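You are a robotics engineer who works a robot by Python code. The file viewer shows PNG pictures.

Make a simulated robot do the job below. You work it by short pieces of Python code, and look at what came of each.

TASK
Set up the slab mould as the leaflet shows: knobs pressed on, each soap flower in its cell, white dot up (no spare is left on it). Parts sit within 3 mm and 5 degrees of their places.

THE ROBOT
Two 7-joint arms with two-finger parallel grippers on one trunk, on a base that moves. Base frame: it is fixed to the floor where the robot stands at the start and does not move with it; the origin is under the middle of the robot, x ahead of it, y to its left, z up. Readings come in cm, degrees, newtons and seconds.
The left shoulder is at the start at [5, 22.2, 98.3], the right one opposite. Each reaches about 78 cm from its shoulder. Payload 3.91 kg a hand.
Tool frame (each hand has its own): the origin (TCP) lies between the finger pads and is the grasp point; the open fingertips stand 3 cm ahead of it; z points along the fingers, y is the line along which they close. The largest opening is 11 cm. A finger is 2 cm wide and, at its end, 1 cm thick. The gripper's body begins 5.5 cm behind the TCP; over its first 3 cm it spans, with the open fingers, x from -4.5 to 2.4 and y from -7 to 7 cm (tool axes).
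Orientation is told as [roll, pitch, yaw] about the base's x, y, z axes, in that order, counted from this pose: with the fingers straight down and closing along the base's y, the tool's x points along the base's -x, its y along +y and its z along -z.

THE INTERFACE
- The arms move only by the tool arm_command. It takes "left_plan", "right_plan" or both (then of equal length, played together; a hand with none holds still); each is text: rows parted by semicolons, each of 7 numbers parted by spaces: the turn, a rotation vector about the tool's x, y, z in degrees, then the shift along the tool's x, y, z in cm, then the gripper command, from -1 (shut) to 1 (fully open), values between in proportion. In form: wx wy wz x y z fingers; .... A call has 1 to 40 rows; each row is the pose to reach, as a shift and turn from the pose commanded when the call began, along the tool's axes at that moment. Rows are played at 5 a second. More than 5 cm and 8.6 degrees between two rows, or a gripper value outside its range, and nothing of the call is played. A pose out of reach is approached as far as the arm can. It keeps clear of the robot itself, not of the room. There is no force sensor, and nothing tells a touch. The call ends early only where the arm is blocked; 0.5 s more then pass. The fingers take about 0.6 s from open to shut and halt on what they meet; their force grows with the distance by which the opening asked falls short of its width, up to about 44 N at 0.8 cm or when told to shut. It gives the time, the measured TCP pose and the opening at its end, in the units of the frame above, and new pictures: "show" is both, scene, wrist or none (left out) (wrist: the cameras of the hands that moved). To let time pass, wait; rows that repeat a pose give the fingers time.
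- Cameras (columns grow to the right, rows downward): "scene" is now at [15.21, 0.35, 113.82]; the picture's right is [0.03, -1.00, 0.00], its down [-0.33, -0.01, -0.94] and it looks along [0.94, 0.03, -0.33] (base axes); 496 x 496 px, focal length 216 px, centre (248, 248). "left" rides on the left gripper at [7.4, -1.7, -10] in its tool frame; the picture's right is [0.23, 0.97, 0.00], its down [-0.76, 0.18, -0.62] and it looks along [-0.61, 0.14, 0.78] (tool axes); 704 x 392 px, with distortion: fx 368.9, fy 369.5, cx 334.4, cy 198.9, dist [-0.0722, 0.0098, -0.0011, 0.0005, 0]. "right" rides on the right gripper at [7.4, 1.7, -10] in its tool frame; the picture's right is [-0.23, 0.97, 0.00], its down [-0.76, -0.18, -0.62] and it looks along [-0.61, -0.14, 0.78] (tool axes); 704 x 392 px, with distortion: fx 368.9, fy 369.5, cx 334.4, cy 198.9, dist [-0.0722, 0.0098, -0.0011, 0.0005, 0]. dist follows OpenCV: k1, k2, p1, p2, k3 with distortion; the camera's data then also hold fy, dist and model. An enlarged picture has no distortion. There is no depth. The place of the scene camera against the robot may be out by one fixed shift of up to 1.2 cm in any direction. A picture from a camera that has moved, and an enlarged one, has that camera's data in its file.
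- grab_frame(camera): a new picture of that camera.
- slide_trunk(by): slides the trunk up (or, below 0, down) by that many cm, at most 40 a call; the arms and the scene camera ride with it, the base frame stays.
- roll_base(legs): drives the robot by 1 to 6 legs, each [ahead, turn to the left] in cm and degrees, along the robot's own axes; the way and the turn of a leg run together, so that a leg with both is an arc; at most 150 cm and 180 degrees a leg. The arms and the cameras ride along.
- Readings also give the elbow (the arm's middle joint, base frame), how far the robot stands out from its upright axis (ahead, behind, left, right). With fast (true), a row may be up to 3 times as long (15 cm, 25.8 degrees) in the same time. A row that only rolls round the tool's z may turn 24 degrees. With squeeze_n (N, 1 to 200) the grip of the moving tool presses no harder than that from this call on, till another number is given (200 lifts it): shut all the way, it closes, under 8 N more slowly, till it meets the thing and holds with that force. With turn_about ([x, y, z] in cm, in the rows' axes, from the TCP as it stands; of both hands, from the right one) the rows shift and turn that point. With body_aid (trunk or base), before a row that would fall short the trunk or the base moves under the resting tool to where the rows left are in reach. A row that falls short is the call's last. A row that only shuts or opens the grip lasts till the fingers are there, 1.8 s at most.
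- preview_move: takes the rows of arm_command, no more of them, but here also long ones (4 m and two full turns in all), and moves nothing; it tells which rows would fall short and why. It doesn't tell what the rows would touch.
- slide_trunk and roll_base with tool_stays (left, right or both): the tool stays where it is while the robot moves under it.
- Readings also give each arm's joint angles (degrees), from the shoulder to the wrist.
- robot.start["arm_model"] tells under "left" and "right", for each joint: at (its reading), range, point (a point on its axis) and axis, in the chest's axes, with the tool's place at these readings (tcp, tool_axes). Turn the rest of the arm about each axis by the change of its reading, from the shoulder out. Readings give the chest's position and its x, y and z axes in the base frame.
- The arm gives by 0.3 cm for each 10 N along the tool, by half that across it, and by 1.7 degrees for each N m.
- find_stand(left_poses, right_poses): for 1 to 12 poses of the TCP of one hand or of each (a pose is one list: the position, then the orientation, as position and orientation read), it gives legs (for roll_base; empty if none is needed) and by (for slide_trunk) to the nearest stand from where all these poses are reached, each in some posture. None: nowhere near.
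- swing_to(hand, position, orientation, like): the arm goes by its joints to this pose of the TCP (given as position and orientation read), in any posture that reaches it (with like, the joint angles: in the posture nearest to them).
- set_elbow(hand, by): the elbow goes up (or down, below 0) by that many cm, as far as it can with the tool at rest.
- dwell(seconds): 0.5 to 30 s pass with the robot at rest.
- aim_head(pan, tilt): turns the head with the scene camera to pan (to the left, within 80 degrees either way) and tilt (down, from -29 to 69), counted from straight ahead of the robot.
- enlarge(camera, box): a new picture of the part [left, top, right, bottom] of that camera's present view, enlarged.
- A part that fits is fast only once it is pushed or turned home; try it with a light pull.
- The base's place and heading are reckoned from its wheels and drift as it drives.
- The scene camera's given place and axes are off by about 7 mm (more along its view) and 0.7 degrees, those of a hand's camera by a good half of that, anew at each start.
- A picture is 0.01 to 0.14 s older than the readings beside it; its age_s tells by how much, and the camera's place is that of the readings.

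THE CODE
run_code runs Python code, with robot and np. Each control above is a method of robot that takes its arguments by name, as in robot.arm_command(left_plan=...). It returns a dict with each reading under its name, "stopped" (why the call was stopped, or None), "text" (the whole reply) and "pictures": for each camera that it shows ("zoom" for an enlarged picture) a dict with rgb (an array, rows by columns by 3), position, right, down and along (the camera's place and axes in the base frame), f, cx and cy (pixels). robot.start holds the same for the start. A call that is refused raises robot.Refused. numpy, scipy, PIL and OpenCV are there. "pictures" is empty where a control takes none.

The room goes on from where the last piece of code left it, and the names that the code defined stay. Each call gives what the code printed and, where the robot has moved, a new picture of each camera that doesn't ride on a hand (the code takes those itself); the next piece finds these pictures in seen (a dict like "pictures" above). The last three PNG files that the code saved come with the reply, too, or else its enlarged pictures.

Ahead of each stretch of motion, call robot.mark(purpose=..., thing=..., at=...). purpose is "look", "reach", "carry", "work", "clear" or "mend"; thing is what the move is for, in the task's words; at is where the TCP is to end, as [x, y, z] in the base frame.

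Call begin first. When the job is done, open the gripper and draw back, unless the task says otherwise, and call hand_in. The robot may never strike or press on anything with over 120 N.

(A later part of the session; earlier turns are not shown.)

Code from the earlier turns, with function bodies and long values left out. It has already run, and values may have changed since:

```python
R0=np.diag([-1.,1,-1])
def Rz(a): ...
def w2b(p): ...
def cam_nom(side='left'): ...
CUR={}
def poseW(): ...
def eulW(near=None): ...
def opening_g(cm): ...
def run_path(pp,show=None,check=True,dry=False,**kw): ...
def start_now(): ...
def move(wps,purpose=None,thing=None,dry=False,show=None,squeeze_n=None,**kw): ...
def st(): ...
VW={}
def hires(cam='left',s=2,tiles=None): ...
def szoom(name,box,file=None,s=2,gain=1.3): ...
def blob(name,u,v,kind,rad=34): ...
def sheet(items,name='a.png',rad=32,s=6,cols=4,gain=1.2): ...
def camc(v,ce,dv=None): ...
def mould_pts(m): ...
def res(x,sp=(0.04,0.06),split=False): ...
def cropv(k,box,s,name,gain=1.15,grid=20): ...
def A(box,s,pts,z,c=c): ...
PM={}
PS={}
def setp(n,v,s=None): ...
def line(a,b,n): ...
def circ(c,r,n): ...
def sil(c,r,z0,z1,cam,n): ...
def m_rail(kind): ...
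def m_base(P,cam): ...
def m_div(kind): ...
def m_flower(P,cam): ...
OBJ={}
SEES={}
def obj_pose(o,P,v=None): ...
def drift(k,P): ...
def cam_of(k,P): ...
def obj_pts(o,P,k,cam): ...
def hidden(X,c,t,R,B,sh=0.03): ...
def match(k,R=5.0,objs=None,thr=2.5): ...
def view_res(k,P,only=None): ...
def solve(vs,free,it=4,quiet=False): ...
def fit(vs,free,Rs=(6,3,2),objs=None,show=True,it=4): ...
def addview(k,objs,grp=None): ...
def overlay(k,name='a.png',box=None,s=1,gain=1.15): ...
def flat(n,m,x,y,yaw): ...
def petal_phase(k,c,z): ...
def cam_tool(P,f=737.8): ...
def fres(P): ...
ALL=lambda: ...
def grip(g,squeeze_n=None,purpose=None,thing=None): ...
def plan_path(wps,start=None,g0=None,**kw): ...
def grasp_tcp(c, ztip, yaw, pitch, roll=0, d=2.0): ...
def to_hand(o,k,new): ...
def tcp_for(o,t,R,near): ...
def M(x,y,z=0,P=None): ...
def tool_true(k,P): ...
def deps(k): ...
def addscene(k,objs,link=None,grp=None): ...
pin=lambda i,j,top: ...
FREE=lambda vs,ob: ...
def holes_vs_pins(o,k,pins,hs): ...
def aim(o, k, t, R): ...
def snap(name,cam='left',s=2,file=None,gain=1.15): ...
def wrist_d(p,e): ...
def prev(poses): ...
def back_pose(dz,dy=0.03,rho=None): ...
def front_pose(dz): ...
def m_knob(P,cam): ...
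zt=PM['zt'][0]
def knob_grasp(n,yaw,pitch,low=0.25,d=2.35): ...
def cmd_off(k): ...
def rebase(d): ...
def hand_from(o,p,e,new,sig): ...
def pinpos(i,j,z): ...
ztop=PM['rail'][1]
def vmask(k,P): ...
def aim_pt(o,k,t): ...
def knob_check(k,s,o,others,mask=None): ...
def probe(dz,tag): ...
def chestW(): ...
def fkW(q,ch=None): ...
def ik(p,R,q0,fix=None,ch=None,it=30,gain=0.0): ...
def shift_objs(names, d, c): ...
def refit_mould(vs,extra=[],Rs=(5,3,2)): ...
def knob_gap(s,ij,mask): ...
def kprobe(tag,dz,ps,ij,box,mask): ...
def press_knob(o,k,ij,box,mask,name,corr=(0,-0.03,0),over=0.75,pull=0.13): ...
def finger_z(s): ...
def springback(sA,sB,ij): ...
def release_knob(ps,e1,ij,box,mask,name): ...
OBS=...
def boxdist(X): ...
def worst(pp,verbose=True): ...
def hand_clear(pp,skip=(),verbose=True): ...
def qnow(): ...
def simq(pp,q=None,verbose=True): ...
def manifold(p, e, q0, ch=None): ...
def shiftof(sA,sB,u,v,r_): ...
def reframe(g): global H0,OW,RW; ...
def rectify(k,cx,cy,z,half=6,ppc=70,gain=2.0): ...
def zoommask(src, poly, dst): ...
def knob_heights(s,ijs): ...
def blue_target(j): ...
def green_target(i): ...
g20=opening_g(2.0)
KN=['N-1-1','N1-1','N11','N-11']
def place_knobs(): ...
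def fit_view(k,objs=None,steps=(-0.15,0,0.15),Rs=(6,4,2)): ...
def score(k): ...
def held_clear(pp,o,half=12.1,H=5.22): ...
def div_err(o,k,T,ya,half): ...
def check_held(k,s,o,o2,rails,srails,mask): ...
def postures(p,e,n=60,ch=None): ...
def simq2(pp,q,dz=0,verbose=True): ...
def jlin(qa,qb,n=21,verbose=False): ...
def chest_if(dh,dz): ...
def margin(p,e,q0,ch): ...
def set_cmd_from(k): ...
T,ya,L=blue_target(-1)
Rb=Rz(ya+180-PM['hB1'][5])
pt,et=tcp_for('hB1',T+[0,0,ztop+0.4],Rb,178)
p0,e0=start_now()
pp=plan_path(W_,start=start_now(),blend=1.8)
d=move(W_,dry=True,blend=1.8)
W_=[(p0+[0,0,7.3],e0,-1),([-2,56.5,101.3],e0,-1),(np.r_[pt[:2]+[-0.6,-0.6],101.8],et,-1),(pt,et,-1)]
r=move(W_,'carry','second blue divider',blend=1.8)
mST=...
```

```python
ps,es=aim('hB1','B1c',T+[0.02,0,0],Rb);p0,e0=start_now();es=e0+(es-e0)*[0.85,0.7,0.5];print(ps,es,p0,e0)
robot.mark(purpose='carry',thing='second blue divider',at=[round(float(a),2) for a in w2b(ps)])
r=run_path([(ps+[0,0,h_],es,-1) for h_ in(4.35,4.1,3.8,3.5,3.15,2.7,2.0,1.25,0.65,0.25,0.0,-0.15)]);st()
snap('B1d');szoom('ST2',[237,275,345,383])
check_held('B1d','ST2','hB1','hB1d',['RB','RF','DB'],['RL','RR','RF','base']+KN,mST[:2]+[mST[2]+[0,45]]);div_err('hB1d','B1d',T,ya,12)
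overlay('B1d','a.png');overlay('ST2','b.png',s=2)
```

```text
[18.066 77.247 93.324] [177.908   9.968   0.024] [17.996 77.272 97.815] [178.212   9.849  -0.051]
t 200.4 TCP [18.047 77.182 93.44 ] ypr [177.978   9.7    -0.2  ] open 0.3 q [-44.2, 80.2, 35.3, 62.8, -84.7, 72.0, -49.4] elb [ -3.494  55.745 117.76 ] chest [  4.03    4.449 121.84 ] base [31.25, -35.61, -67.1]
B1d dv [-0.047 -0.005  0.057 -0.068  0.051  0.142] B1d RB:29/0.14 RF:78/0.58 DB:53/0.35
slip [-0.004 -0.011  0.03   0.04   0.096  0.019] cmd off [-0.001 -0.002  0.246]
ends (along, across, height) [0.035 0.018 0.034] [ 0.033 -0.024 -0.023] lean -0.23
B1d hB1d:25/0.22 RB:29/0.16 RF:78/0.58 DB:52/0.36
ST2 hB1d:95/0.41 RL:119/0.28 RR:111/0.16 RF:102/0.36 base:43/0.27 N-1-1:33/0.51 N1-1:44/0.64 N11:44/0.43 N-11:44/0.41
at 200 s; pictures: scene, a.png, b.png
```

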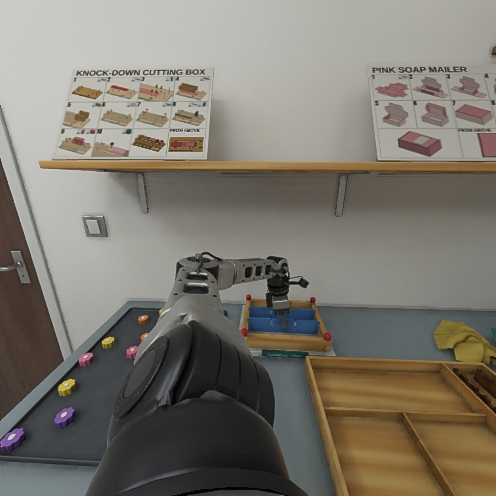

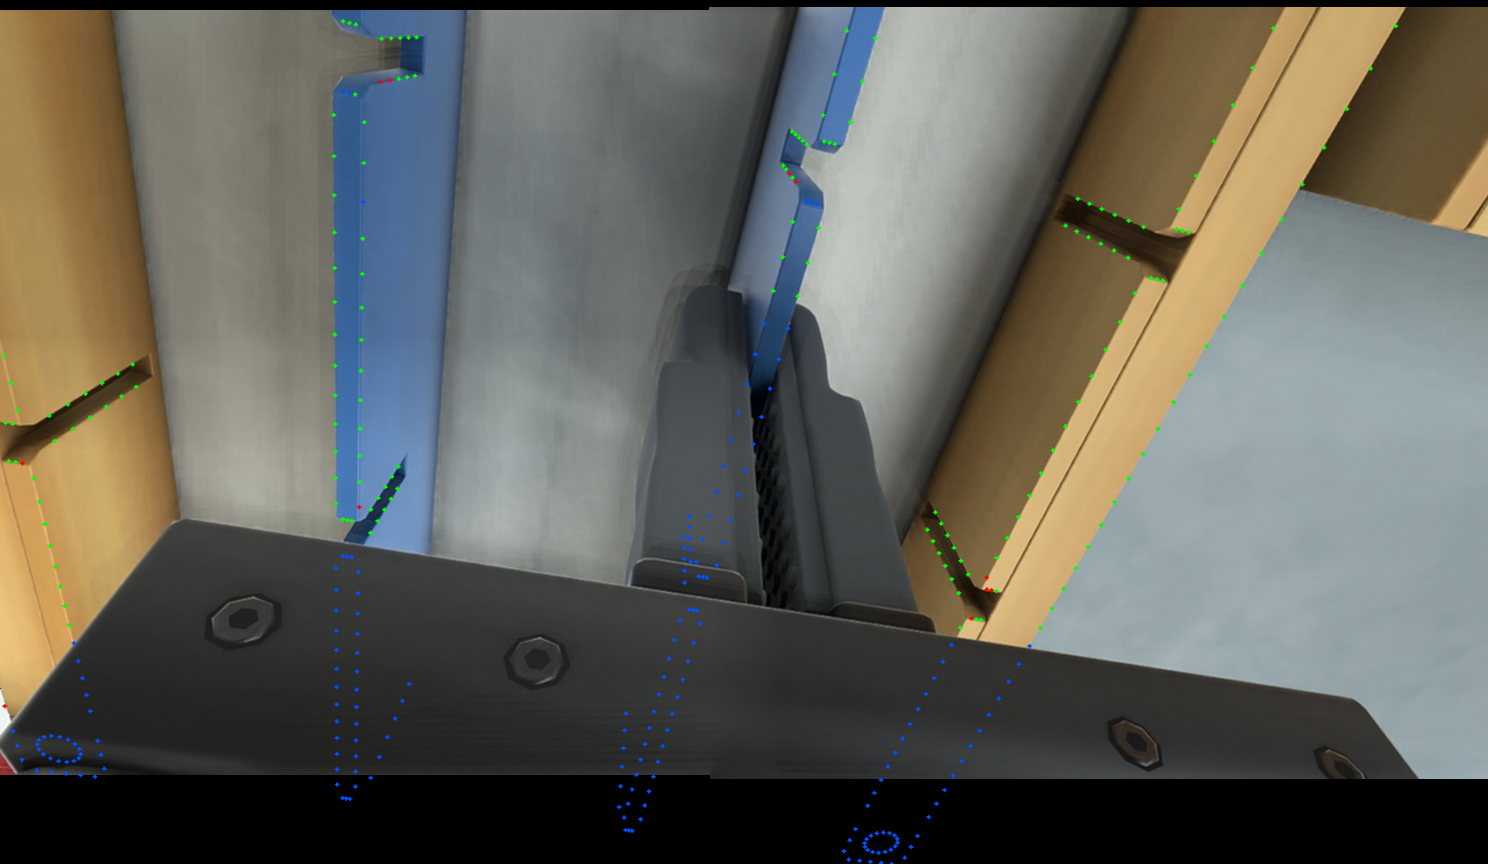

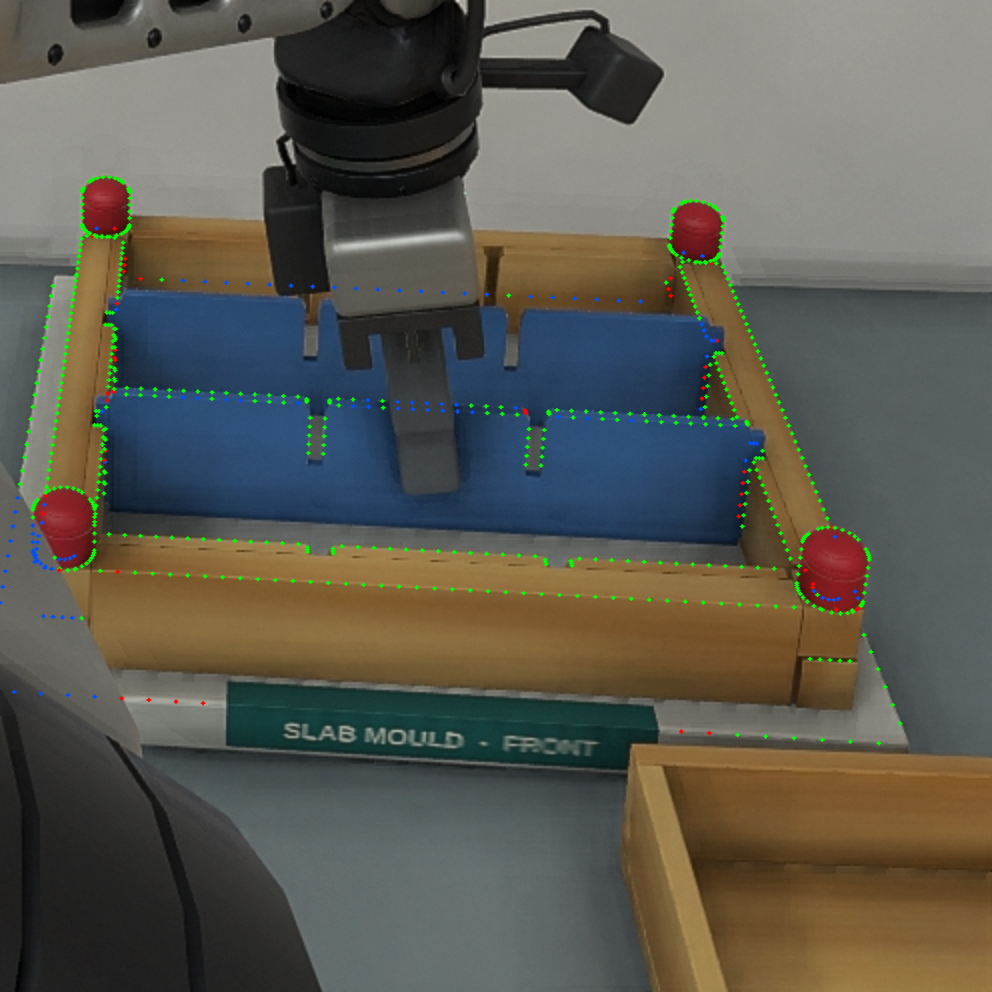

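```python
def fix_flat(o,k,name,model):
    t,R=obj_pose(o,PM,k);OBJ[name]=(model,'flat','zb');PS.pop(name,None);setp(name,[t[0],t[1],np.degrees(np.arctan2(R[1,0],R[0,0]))]);print(name,PM[name])
fix_flat('hB1d','B1d','DF','B');OBS.pop('B1')
r=grip(g20,purpose='clear',thing='second blue divider')
CUR['cmd']=(CUR['cmd'][0]+[0,0,0.1],CUR['cmd'][1])
p0,e0=start_now();eG=(180+PM['G2'][2],10,0);pgG=grasp_tcp(PM['G2'][:2],zt+5.22-2.9,eG[0],10,d=1.4)
W_=[(p0+[0,0,6],e0,g20),([2,63,99.8],(245,10,0),g20),(pgG+[0,0,4.5],eG,g20)];pp=plan_path(W_,start=start_now(),blend=2)
o=simq(pp);worst(pp);hand_clear(pp);d=move(W_+[(pgG,eG,g20),(pgG+[0,0,7],eG,g20)],dry=True,blend=2);print(d)
if 'every row' in d[1]:
    r=move(W_,'reach','first green divider',blend=2);print(r['stopped']);st()
    snap('G2a');addview('G2a',['G2','G1','pink3']);PS['dvG2a']=PS['dvB2f'];fit_view('G2a');print(cmd_off('G2a'));overlay('G2a','a.png');szoom('SU1',[237,275,345,383],'b.png')
```

```text
DF [18.293 77.264 -1.881]
[18.1 77.2 95.7] [-45.  79.  42.  64. -88.  77. -49.] elb [ -4.   55.7 117.7] 0.01
[17.3 76.6 99.1] [-45.  75.  53.  70. -95.  86. -43.] elb [ -5.3  55.1 116.8] 0.0
[15.4 74.9 99.4] [ -46.   69.   60.   78. -101.   89.  -33.] elb [ -7.7  53.7 114.7] 0.02
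[13.5 73.2 99.4] [ -48.   63.   65.   86. -105.   92.  -24.] elb [ -9.8  52.2 113.2] 0.0
[11.6 71.5 99.5] [ -49.   57.   68.   93. -108.   94.  -15.] elb [-11.6  50.5 111.9] 0.0
[ 9.7 69.8 99.5] [ -51.   52.   71.   99. -110.   97.   -7.] elb [-13.2  48.8 110.8] 0.0
[ 7.8 68.2 99.6] [ -52.   48.   74.  105. -112.   99.    1.] elb [-14.7  47.  109.8] 0.0
[ 5.9 66.5 99.7] [ -52.   43.   76.  110. -113.  101.    8.] elb [-16.   45.1 109. ] 0.0
[ 4.  64.8 99.7] [ -53.   38.   78.  115. -115.  103.   15.] elb [-17.1  43.1 108.2] 0.0
[ 2.  63.  99.6] [ -54.   33.   80.  119. -116.  104.   22.] elb [-18.1  40.9 107.5] 0.0
[-0.4 60.6 98.8] [ -54.   27.   81.  124. -118.  105.   27.] elb [-19.2  37.6 106.5] 0.0
[-2.9 58.  97.7] [ -55.   19.   82.  128. -120.  105.   31.] elb [-20.1  33.7 105.7] 0.0
[-4.9 56.  96.8] [ -55.   12.   83.  131. -122.  104.   33.] elb [-20.4  30.5 105.2] 0.0
[-5.9 55.  96.3] [ -55.    9.   83.  132. -123.  104.   34.] elb [-20.4  28.8 105. ] 0.0
worst elbow clearance (4.5, 'G2', 5, array([ -5. ,  47.5, 101.9]))
hand body clearance (5.9, 'mould', 0)
(16, 'every row is in reach')
None
t 204.6 TCP [-5.929 54.91  96.09 ] ypr [269.778  10.1     0.   ] open 2.06 q [-55.3, 8.6, 83.0, 132.4, -123.4, 103.3, 33.6] elb [-20.412  28.629 104.97 ] chest [  4.209   4.426 121.89 ] base [31.26, -35.61, -67.1]
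G2a dv [-0.126  0.032 -0.024 -0.006  0.03   0.051] G2a G2:51/0.17 G1:68/0.45 pink3:52/0.53
[-0.079 -0.108 -0.246]
G2a G2:51/0.17 G1:68/0.45 pink3:52/0.53
at 205 s; pictures: scene, a.png, b.png
```

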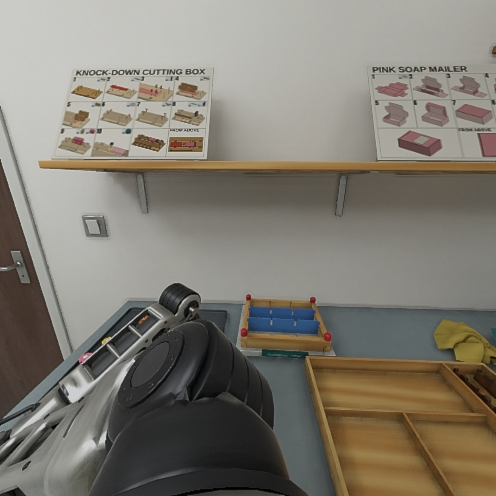

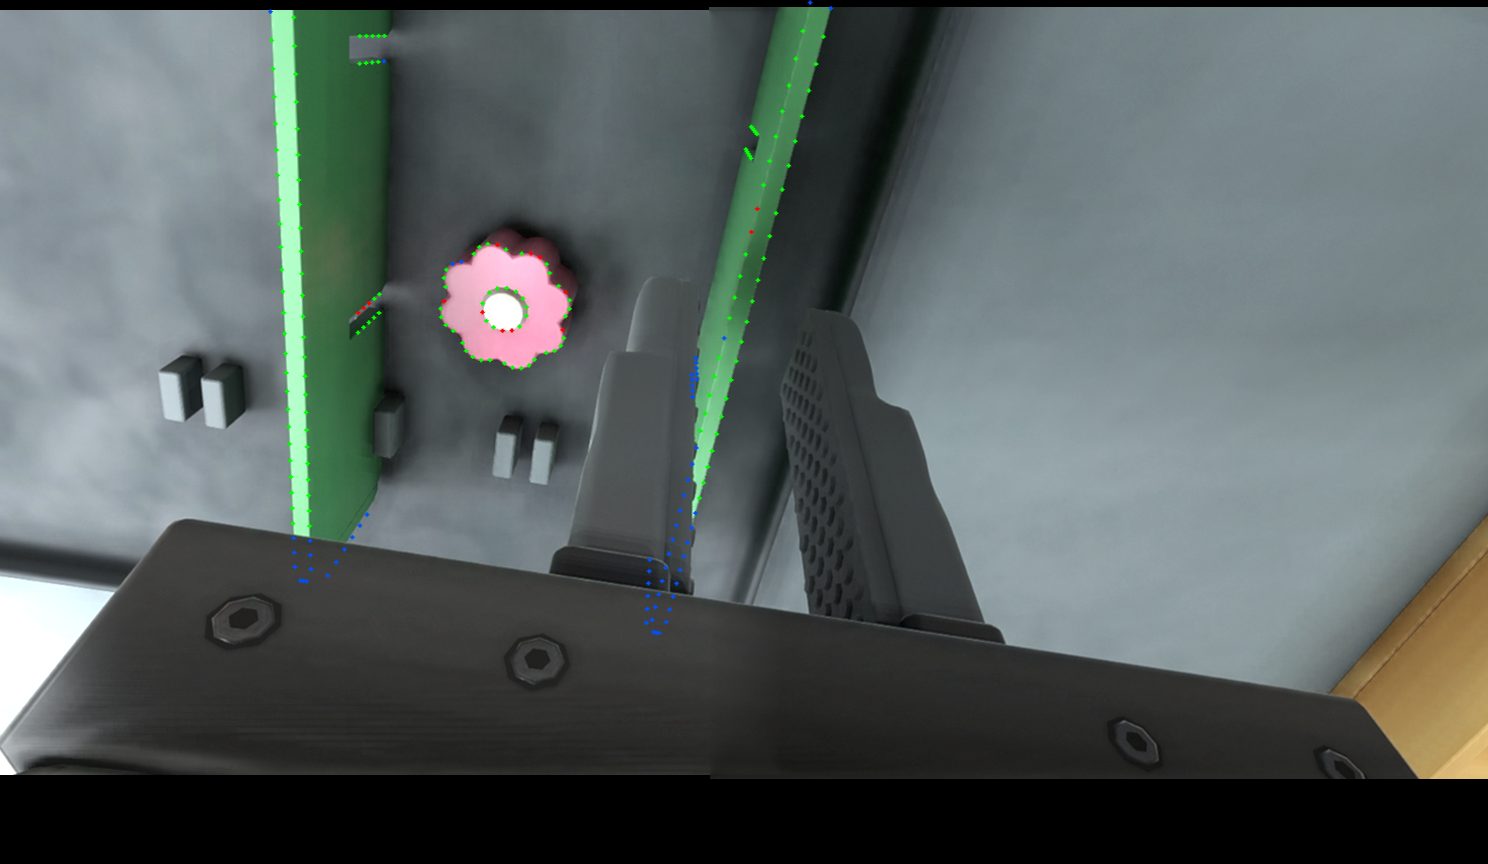

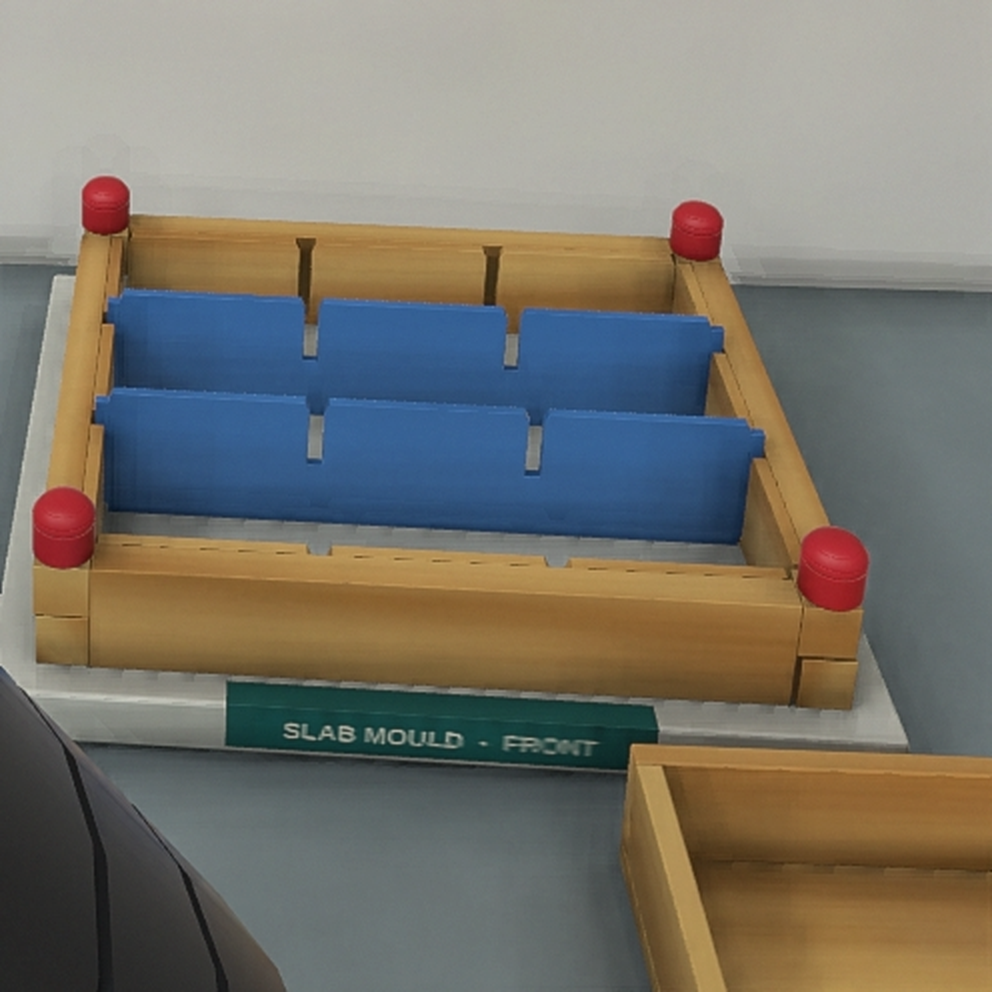

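```python
PM['dl'][2]=0.51
r=move([(pgG+[0.08,0.1,0.18],eG,g20)],'reach','first green divider');st()
snap('G2b');addview('G2b',['G2','G1','pink3']);PS['dvG2b']=PS['dvB2f'];fit_view('G2b')
fit(['G2a','G2b'],['dvG2a','dvG2b','pink3','G1'],Rs=(3,2));print(cmd_off('G2b'));overlay('G2b','a.png')
t,R=obj_pose('G2',PM);tp,tR=tool_true('G2b',PM);print('divider in tool',(tR@R0).T@(t+[0,0,4]-tp))
```

```text
t 205.5 TCP [-6.011 54.803 91.79 ] ypr [269.678  10.1    -0.   ] open 2.06 q [-53.5, 5.7, 75.9, 129.1, -130.0, 96.8, 31.1] elb [-19.473  27.018 103.99 ] chest [  4.207   4.416 121.9  ] base [31.26, -35.61, -67.1]
G2b dv [-0.133 -0.134 -0.008  0.024  0.     0.003] G2b G2:50/0.36 G1:53/0.51 pink3:53/0.53
dvG2a [-0.133  0.04   0.022 -0.018  0.042  0.032] +- [0.011 0.018 0.03  0.093 0.092 0.059]
dvG2b [-0.141 -0.127  0.027  0.01   0.017 -0.027] +- [0.006 0.013 0.023 0.087 0.093 0.052]
pink3 [-11.476  53.111  19.88 ] +- [0.012 0.013 0.357]
G1 [-15.257  55.303  89.791] +- [0.018 0.013 0.088]
[-0.122 -0.118 -0.195]
G2b G2:48/0.29 G1:53/0.51 pink3:53/0.36
divider in tool [-0.036  0.044 -1.285]
at 206 s; pictures: scene, a.png
```

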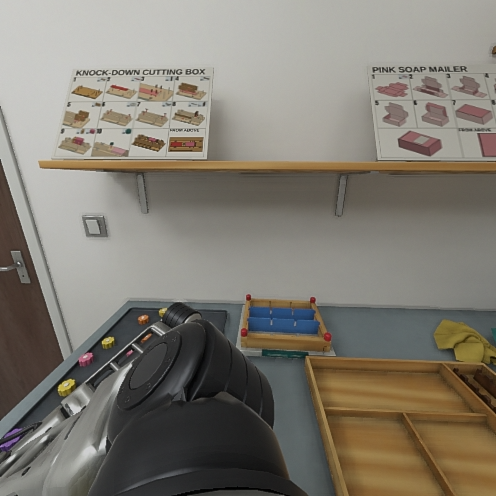

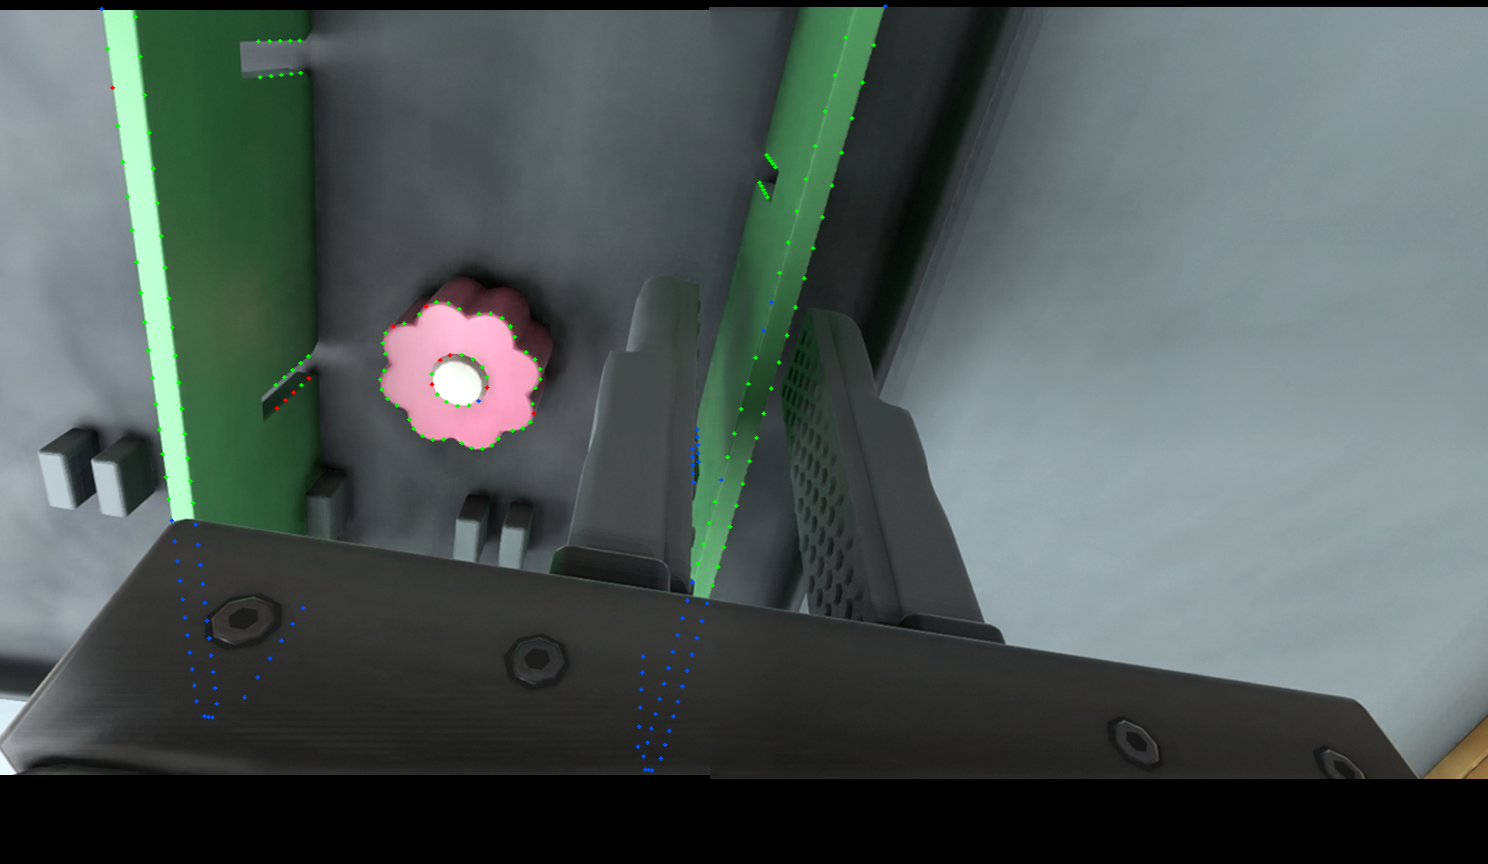

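```python
r=grip(-1,squeeze_n=200);st();to_hand('G2','G2b','hG2');PM['hG2'][5]=np.round(PM['hG2'][5]/180)*180;PS['hG2'][0][5]=PM['hG2'][5]
T,ya,L=green_target(1);Rg=Rz(ya+180-PM['hG2'][5]);pt,et=tcp_for('hG2',T+[0,0,5.22+0.45],Rg,268);print(T,ya,L,pt,et,wrist_d(pt,et))
p0,e0=start_now()
W_=[(p0+[0,0,7.0],e0,-1),([2,63,101.8],e0,-1),(np.r_[pt[:2]+[-0.8,-0.7],101.9],et,-1),(pt,et,-1)]
pp=plan_path(W_,start=start_now(),blend=1.8);o=simq(pp);hand_clear(pp,skip=('G2',));d=move(W_,dry=True,blend=1.8);print(d);hc=held_clear(pp,'hG2',9.8);print(hc.T)
if 'every row' in d[1] and hc[:,1].min()>1.5:
    r=move(W_,'carry','first green divider',blend=1.8);print(r['stopped']);st()
    snap('G2c',file='a.png');szoom('SU2',[237,275,345,383],'b.png')
```

```text
t 206.1 TCP [-5.989 54.809 91.82 ] ypr [269.678  10.2     0.   ] open 0.34 q [-53.5, 5.8, 75.9, 129.1, -130.0, 96.8, 31.1] elb [-19.473  27.018 103.99 ] chest [  4.207   4.416 121.89 ] base [31.26, -35.61, -67.1]
hG2 [   0.666    0.      -5.223   -0.101   10.111 -179.929]
[22.29  80.295 88.258] 87.94842601991766 20.542814032046085 [22.289 80.033 99.187] [267.93   10.111  -0.103] 52.774045827763416
[-5.9 55.1 94.2] [ -55.    8.   80.  131. -126.  100.   33.] elb [-19.9  28.  104.6] 0.0
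[-5.8 55.2 98. ] [ -56.   11.   86.  133. -120.  106.   35.] elb [-20.5  29.7 105.7] 0.0
[-3.5 57.5 99.9] [ -55.   20.   86.  130. -118.  110.   40.] elb [-20.   34.  106.1] 0.0
[ -0.8  60.2 100.8] [ -53.   28.   84.  126. -118.  111.   45.] elb [-18.7  38.3 106.6] 0.0
[  1.9  62.9 101.7] [ -52.   36.   82.  121. -119.  112.   48.] elb [-17.1  42.1 107.5] 0.0
[  4.9  65.5 101.8] [ -50.   43.   78.  115. -119.  110.   50.] elb [-15.1  45.3 108.4] 0.0
[  8.   68.  101.8] [ -47.   50.   73.  108. -119.  108.   52.] elb [-13.   48.1 109.5] 0.0
[ 11.   70.5 101.8] [ -45.   57.   68.  100. -119.  105.   53.] elb [-10.6  50.6 111. ] 0.0
[ 14.   73.1 101.9] [ -42.   65.   62.   92. -117.  101.   53.] elb [ -8.1  52.8 113. ] 0.0
[ 17.   75.6 101.9] [ -39.   73.   54.   82. -113.   95.   53.] elb [ -5.4  54.7 115.6] 0.01
[ 20.   78.1 101.9] [ -38.   83.   43.   71. -105.   87.   52.] elb [ -2.1  56.2 119.3] 0.0
[ 21.9  79.7 100.6] [-41.  92.  33.  62. -92.  77.  50.] elb [  0.8  56.8 122.5] 0.0
[22.3 80.  99.2] [-46.  95.  30.  60. -87.  72.  50.] elb [  1.9  56.9 123.3] 0.0
hand body clearance (7.8, 'G1', 0)
(13, 'every row is in reach')
[[88.9 92.7 94.6 95.5 96.4 96.5 96.6 96.6 96.6 96.6 96.6 95.3 93.9]
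 [11.5 11.4  8.4  5.3  3.2  2.2  2.7  5.   7.8 10.6 10.1  8.1  7.6]
 [65.2 65.2 67.5 70.2 72.9 75.5 78.  80.6 83.1 85.7 88.2 89.7 90.1]]
None
t 209.3 TCP [22.25  80.067 98.99 ] ypr [268.078  10.1    -0.3  ] open 0.34 q [-44.5, 95.9, 27.7, 59.6, -85.6, 71.2, 49.8] elb [  2.138  56.805 123.67 ] chest [  4.197   4.418 121.91 ] base [31.26, -35.61, -67.1]
at 209 s; pictures: scene, a.png, b.png
```

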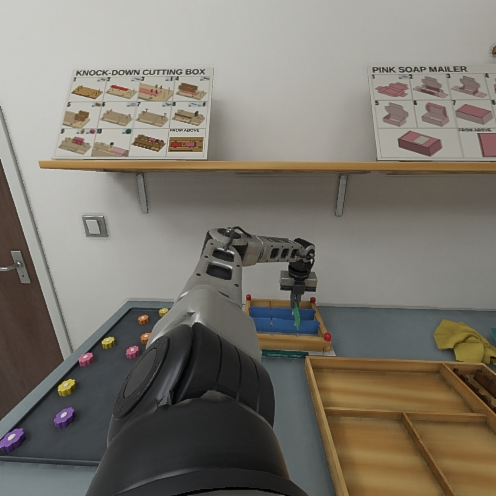

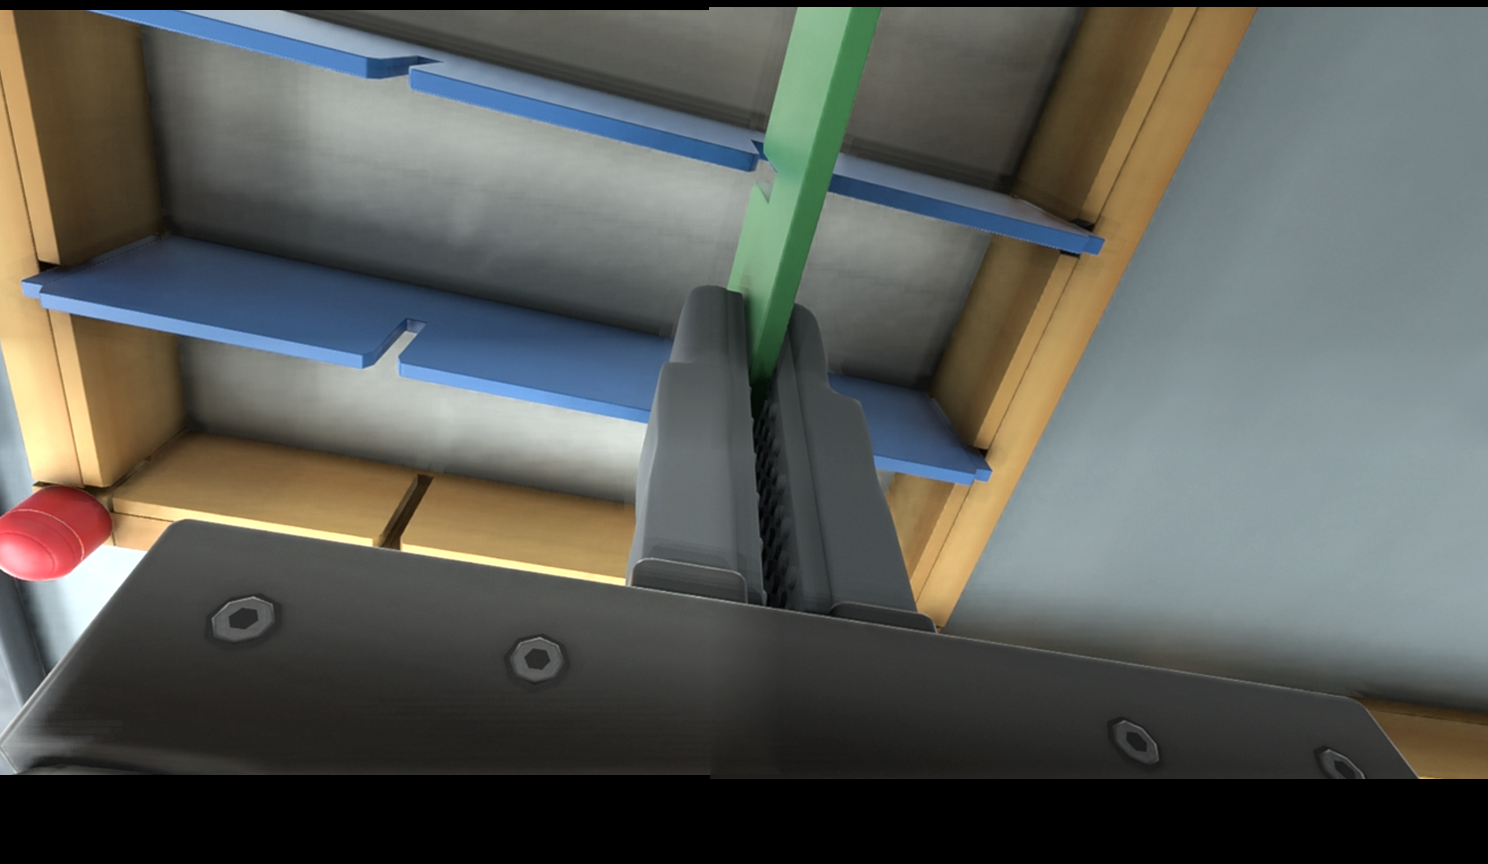

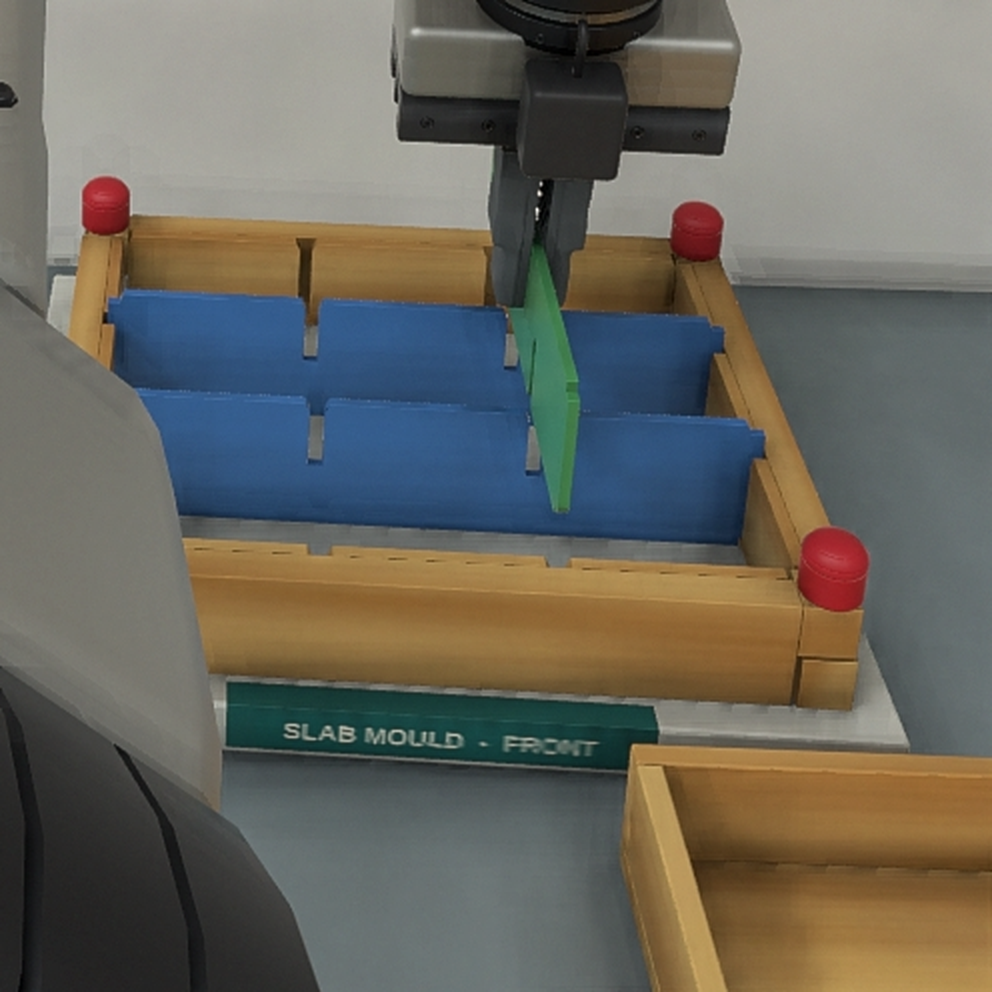

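```python
PM['dl'][0]=11.4
addview('G2c',['hG2','DB','DF','RR','RL','RF','N-1-1']);PS['dvG2c']=PS['dvB2f']
VW['G2c']['mask']=[np.array([(790,0),(885,0),(790,330),(725,300)])];SEES['G2c']=['DB','DF','RR','RL','RF','N-1-1'];fit_view('G2c')
mSU=[np.array(p)/2 for p in([(0,0),(50,0),(52,310),(165,425),(228,800),(330,992),(0,992)],[(628,742),(992,755),(992,992),(640,992)],[(390,0),(745,0),(728,158),(625,160),(595,185),(568,305),(556,290),(545,243),(528,243),(523,308),(495,305),(485,150),(395,145)])]
addscene('SU2',['hG2','RR','RF','RB','base','DB','DF']+KN,'G2c');VW['SU2']['mask']=mSU
addscene('SU1',['RL','RR','RF','RB','base','DB','DF']+KN);VW['SU1']['mask']=mST[:2]
fit(['SU1','SU2'],['dvSU1','dvSU2'],Rs=(5,3,2),objs=['RL','RR','RF','RB','base','DB','DF']+KN,show=False)
fit(['G2c','SU1','SU2'],['dvG2c','dvSU1','dvSU2','DB','DF'],Rs=(3,2),objs=['RL','RR','RF','RB','base','DB','DF']+KN)
overlay('G2c','c.png')
VW['G2c']['mask']=[];SEES['G2c']=['hG2']+SEES['G2c']
fit(['G2c','SU2'],['dvG2c','dvSU2','hG2'],Rs=(5,3,2));print(cmd_off('G2c'))
div_err('hG2','G2c',T,ya,9.8)
def slots(i):
    out=[]
    for n in('DF','DB'):
        x,y,a=PM[n];d=np.array([np.cos(np.radians(a)),np.sin(np.radians(a)),0]);d*=np.sign(d[0]);out.append(np.array([x,y,PM['zb'][0]])+i*PM['gro'][1]*d)
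    return out
print('blue slots in target frame',[Rz(ya).T@(s-T) for s in slots(1)])
overlay('G2c','a.png');overlay('SU2','b.png',box=(200,80,400,330),s=4)
```

```text
G2c dv [-0.032  0.074 -0.065  0.068  0.062 -0.038] G2c DB:94/0.47 DF:78/0.74 RR:89/0.36 RL:47/0.25 RF:42/0.17 N-1-1:34/0.65
dvG2c [-0.032  0.109 -0.059  0.013  0.058  0.03 ] +- [0.014 0.011 0.008 0.051 0.053 0.027]
dvSU1 [-0.001  0.032 -0.008  0.017 -0.037  0.032] +- [0.043 0.032 0.041 0.03  0.032 0.027]
dvSU2 [ 0.008  0.028 -0.007  0.008 -0.02   0.031] +- [0.047 0.036 0.046 0.031 0.035 0.03 ]
DB [ 18.511  83.713 178.05 ] +- [0.012 0.008 0.047]
DF [18.289 77.255 -1.931] +- [0.011 0.009 0.061]
G2c DB:94/0.28 DF:79/0.62 RR:91/0.34 RL:47/0.18 RF:42/0.19 N-1-1:34/0.70
dvG2c [-0.033  0.109 -0.059  0.013  0.056  0.031] +- [0.011 0.007 0.007 0.046 0.044 0.022]
dvSU2 [ 0.009  0.028 -0.006  0.008 -0.02   0.031] +- [0.046 0.036 0.046 0.031 0.034 0.029]
hG2 [   0.7     -0.011   -5.244    0.114   10.18  -180.035] +- [0.033 0.02  0.059 0.259 0.344 0.109]
[-0.02   0.147 -0.167]
ends (along, across, height) [0.111 0.015 5.498] [0.111 0.101 5.454] lean -0.44
blue slots in target frame [array([-3.172, -0.055,  0.   ]), array([ 3.288, -0.045,  0.   ])]
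G2c hG2:26/0.26 DB:96/0.29 DF:79/0.61 RR:91/0.35 RL:47/0.18 RF:42/0.19 N-1-1:34/0.70
SU2 hG2:35/0.14 RR:105/0.12 RF:85/0.36 RB:97/0.30 base:21/0.64 DB:83/0.27 DF:86/0.28 N1-1:44/0.44 N11:44/0.46 N-11:44/0.41
at 209 s; pictures: c.png, a.png, b.png
```

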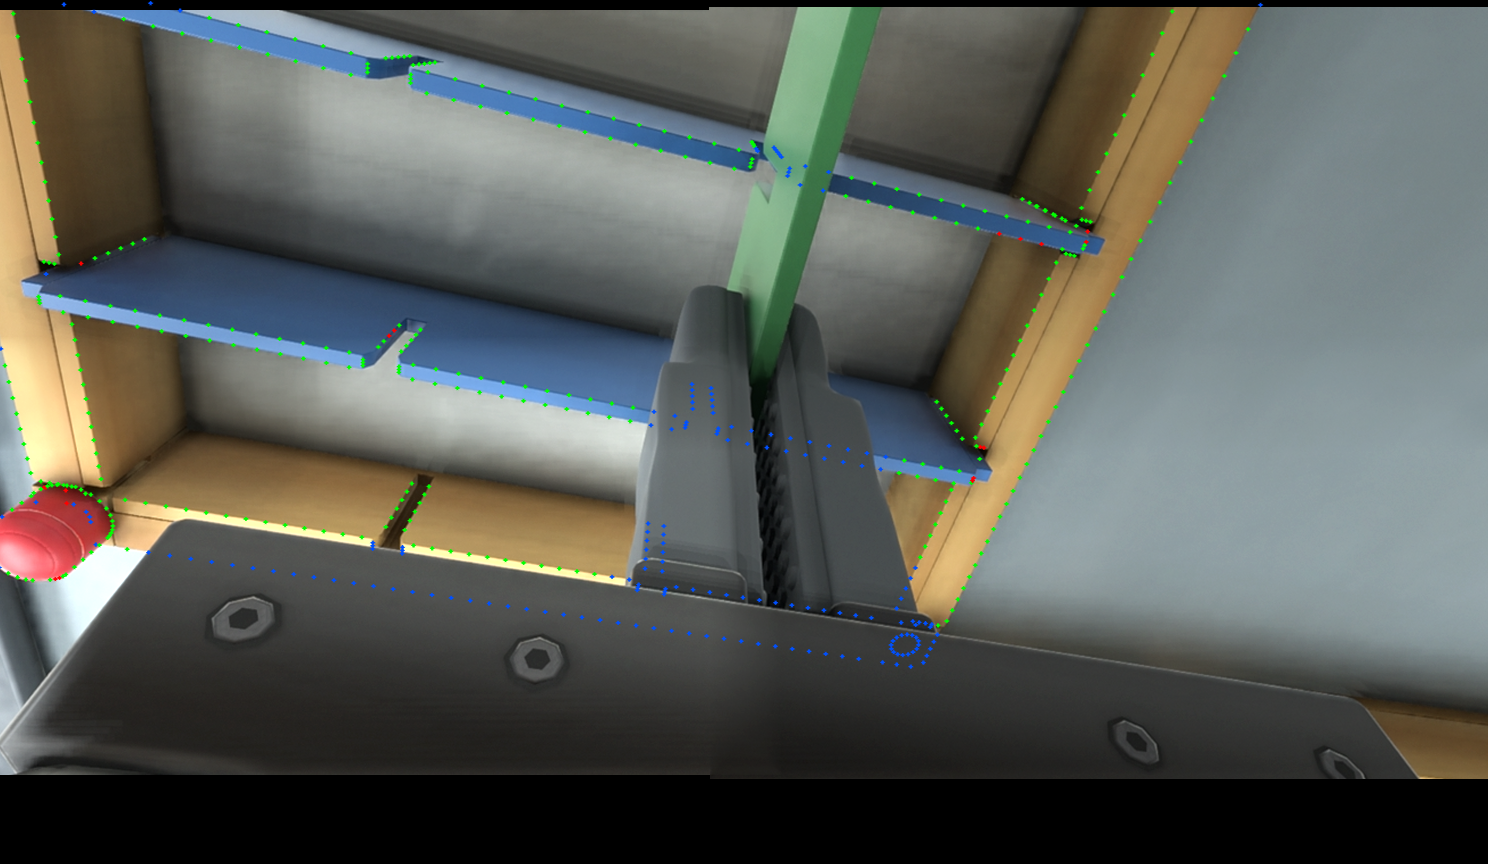

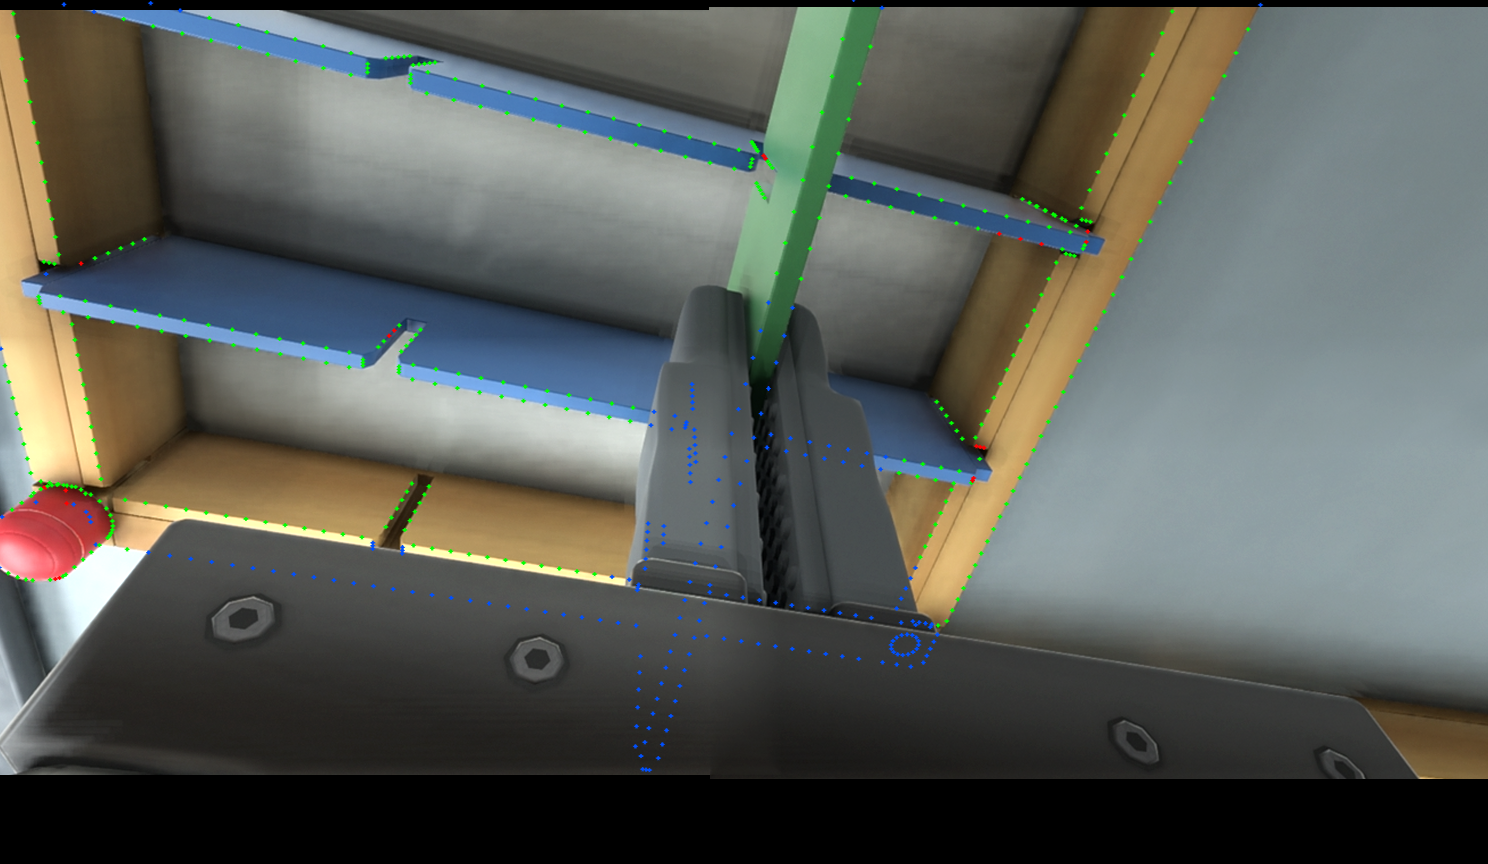

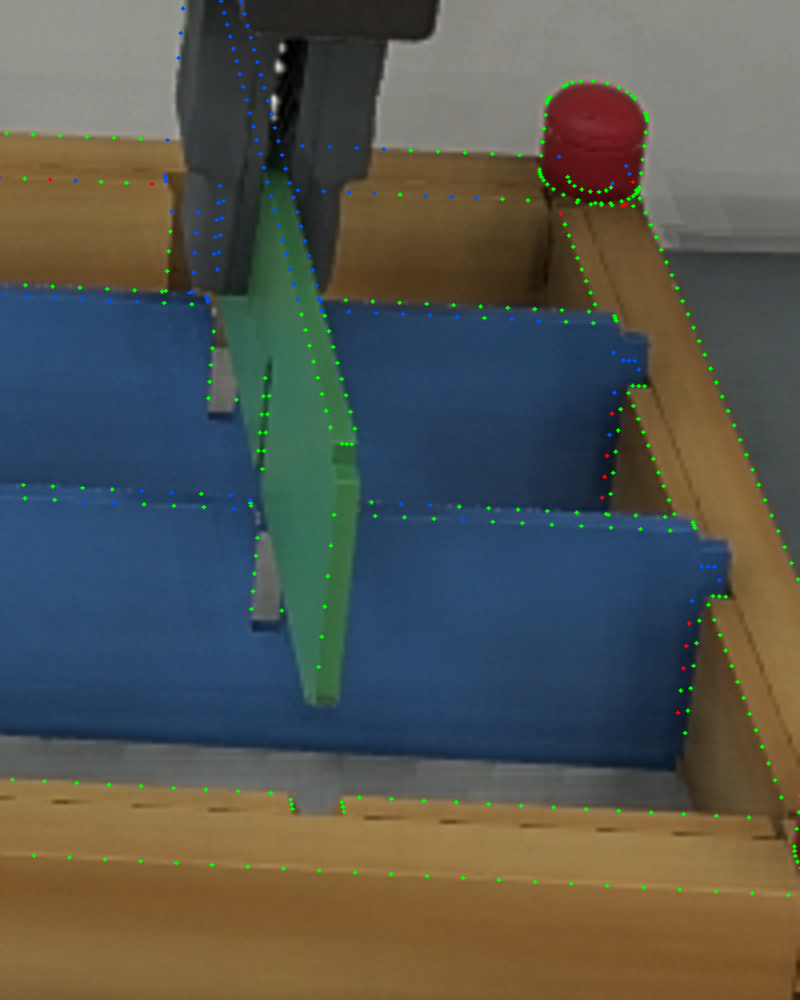

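```python
Tg=T+Rz(ya)@[0.02,-0.025,0];ps,es=aim('hG2','G2c',Tg,Rg);p0,e0=start_now();es=e0+(es-e0)*[0.85,0.7,0.7];print(ps,es,p0,e0)
robot.mark(purpose='carry',thing='first green divider',at=[round(float(a),2) for a in w2b(ps)])
r=run_path([(ps+[0,0,h_],es,-1) for h_ in(5.3,4.8,4.3,3.9,3.55,3.2,2.9)]);st()
snap('G2d');szoom('SU3',[237,275,345,383])
def check_green(k,s,o,o2,mask,objs=('DB','DF','RR','RL','RF')):
    addview(k,list(objs));PS['dv'+k]=PS['dvB2f'];VW[k]['mask']=[np.array([(790,0),(885,0),(790,330),(725,300)])];fit_view(k)
    OBJ[o2]=OBJ[o];setp(o2,PM[o].copy(),[.1,.03,.1,.3,.6,.2]);addscene(s,['RR','RF','RB','base','DB','DF']+KN,k);VW[s]['mask']=mask
    fit([s],['dv'+s],Rs=(5,3,2),show=False);VW[k]['mask']=[];SEES[k]=[o2]+SEES[k];SEES[s]=[o2]+SEES[s]
    fit([k,s],['dv'+k,'dv'+s,o2],Rs=(5,3,2),show=False);print('slip',PM[o2]-PM[o],'cmd off',cmd_off(k))
check_green('G2d','SU3','hG2','hG2d',mSU[:2]+[mSU[2]+[-1,27]]);div_err('hG2d','G2d',T,ya,9.8)
overlay('G2d','a.png');overlay('SU3','b.png',box=(200,80,400,330),s=4)
```

```text
[22.326 79.93  93.711] [267.787  10.201   0.213] [22.289 80.033 99.187] [267.93   10.111  -0.103]
t 210.9 TCP [22.292 79.906 96.52 ] ypr [267.578  10.1     0.2  ] open 0.34 q [-49.4, 96.9, 25.8, 59.4, -81.3, 65.3, 49.4] elb [  2.66   57.257 123.55 ] chest [  4.211   4.436 121.9  ] base [31.26, -35.61, -67.1]
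G2d dv [-0.085  0.202 -0.034  0.029  0.028  0.094] G2d DB:88/0.28 DF:73/0.66 RR:86/0.34 RL:11/0.58 RF:11/0.45
slip [ 0.019 -0.003 -0.015  0.088  0.151  0.006] cmd off [-0.046  0.065 -0.146]
ends (along, across, height) [-0.094  0.043  2.956] [-0.095 -0.053  2.848] lean -0.04
G2d hG2d:21/0.19 DB:96/0.29 DF:73/0.69 RR:86/0.34 RL:11/0.58 RF:11/0.48
SU3 hG2d:31/0.09 RR:107/0.11 RF:84/0.38 RB:99/0.23 base:22/0.68 DB:73/0.33 DF:93/0.36 N1-1:44/0.47 N11:29/0.32 N-11:44/0.40
at 211 s; pictures: scene, a.png, b.png
```

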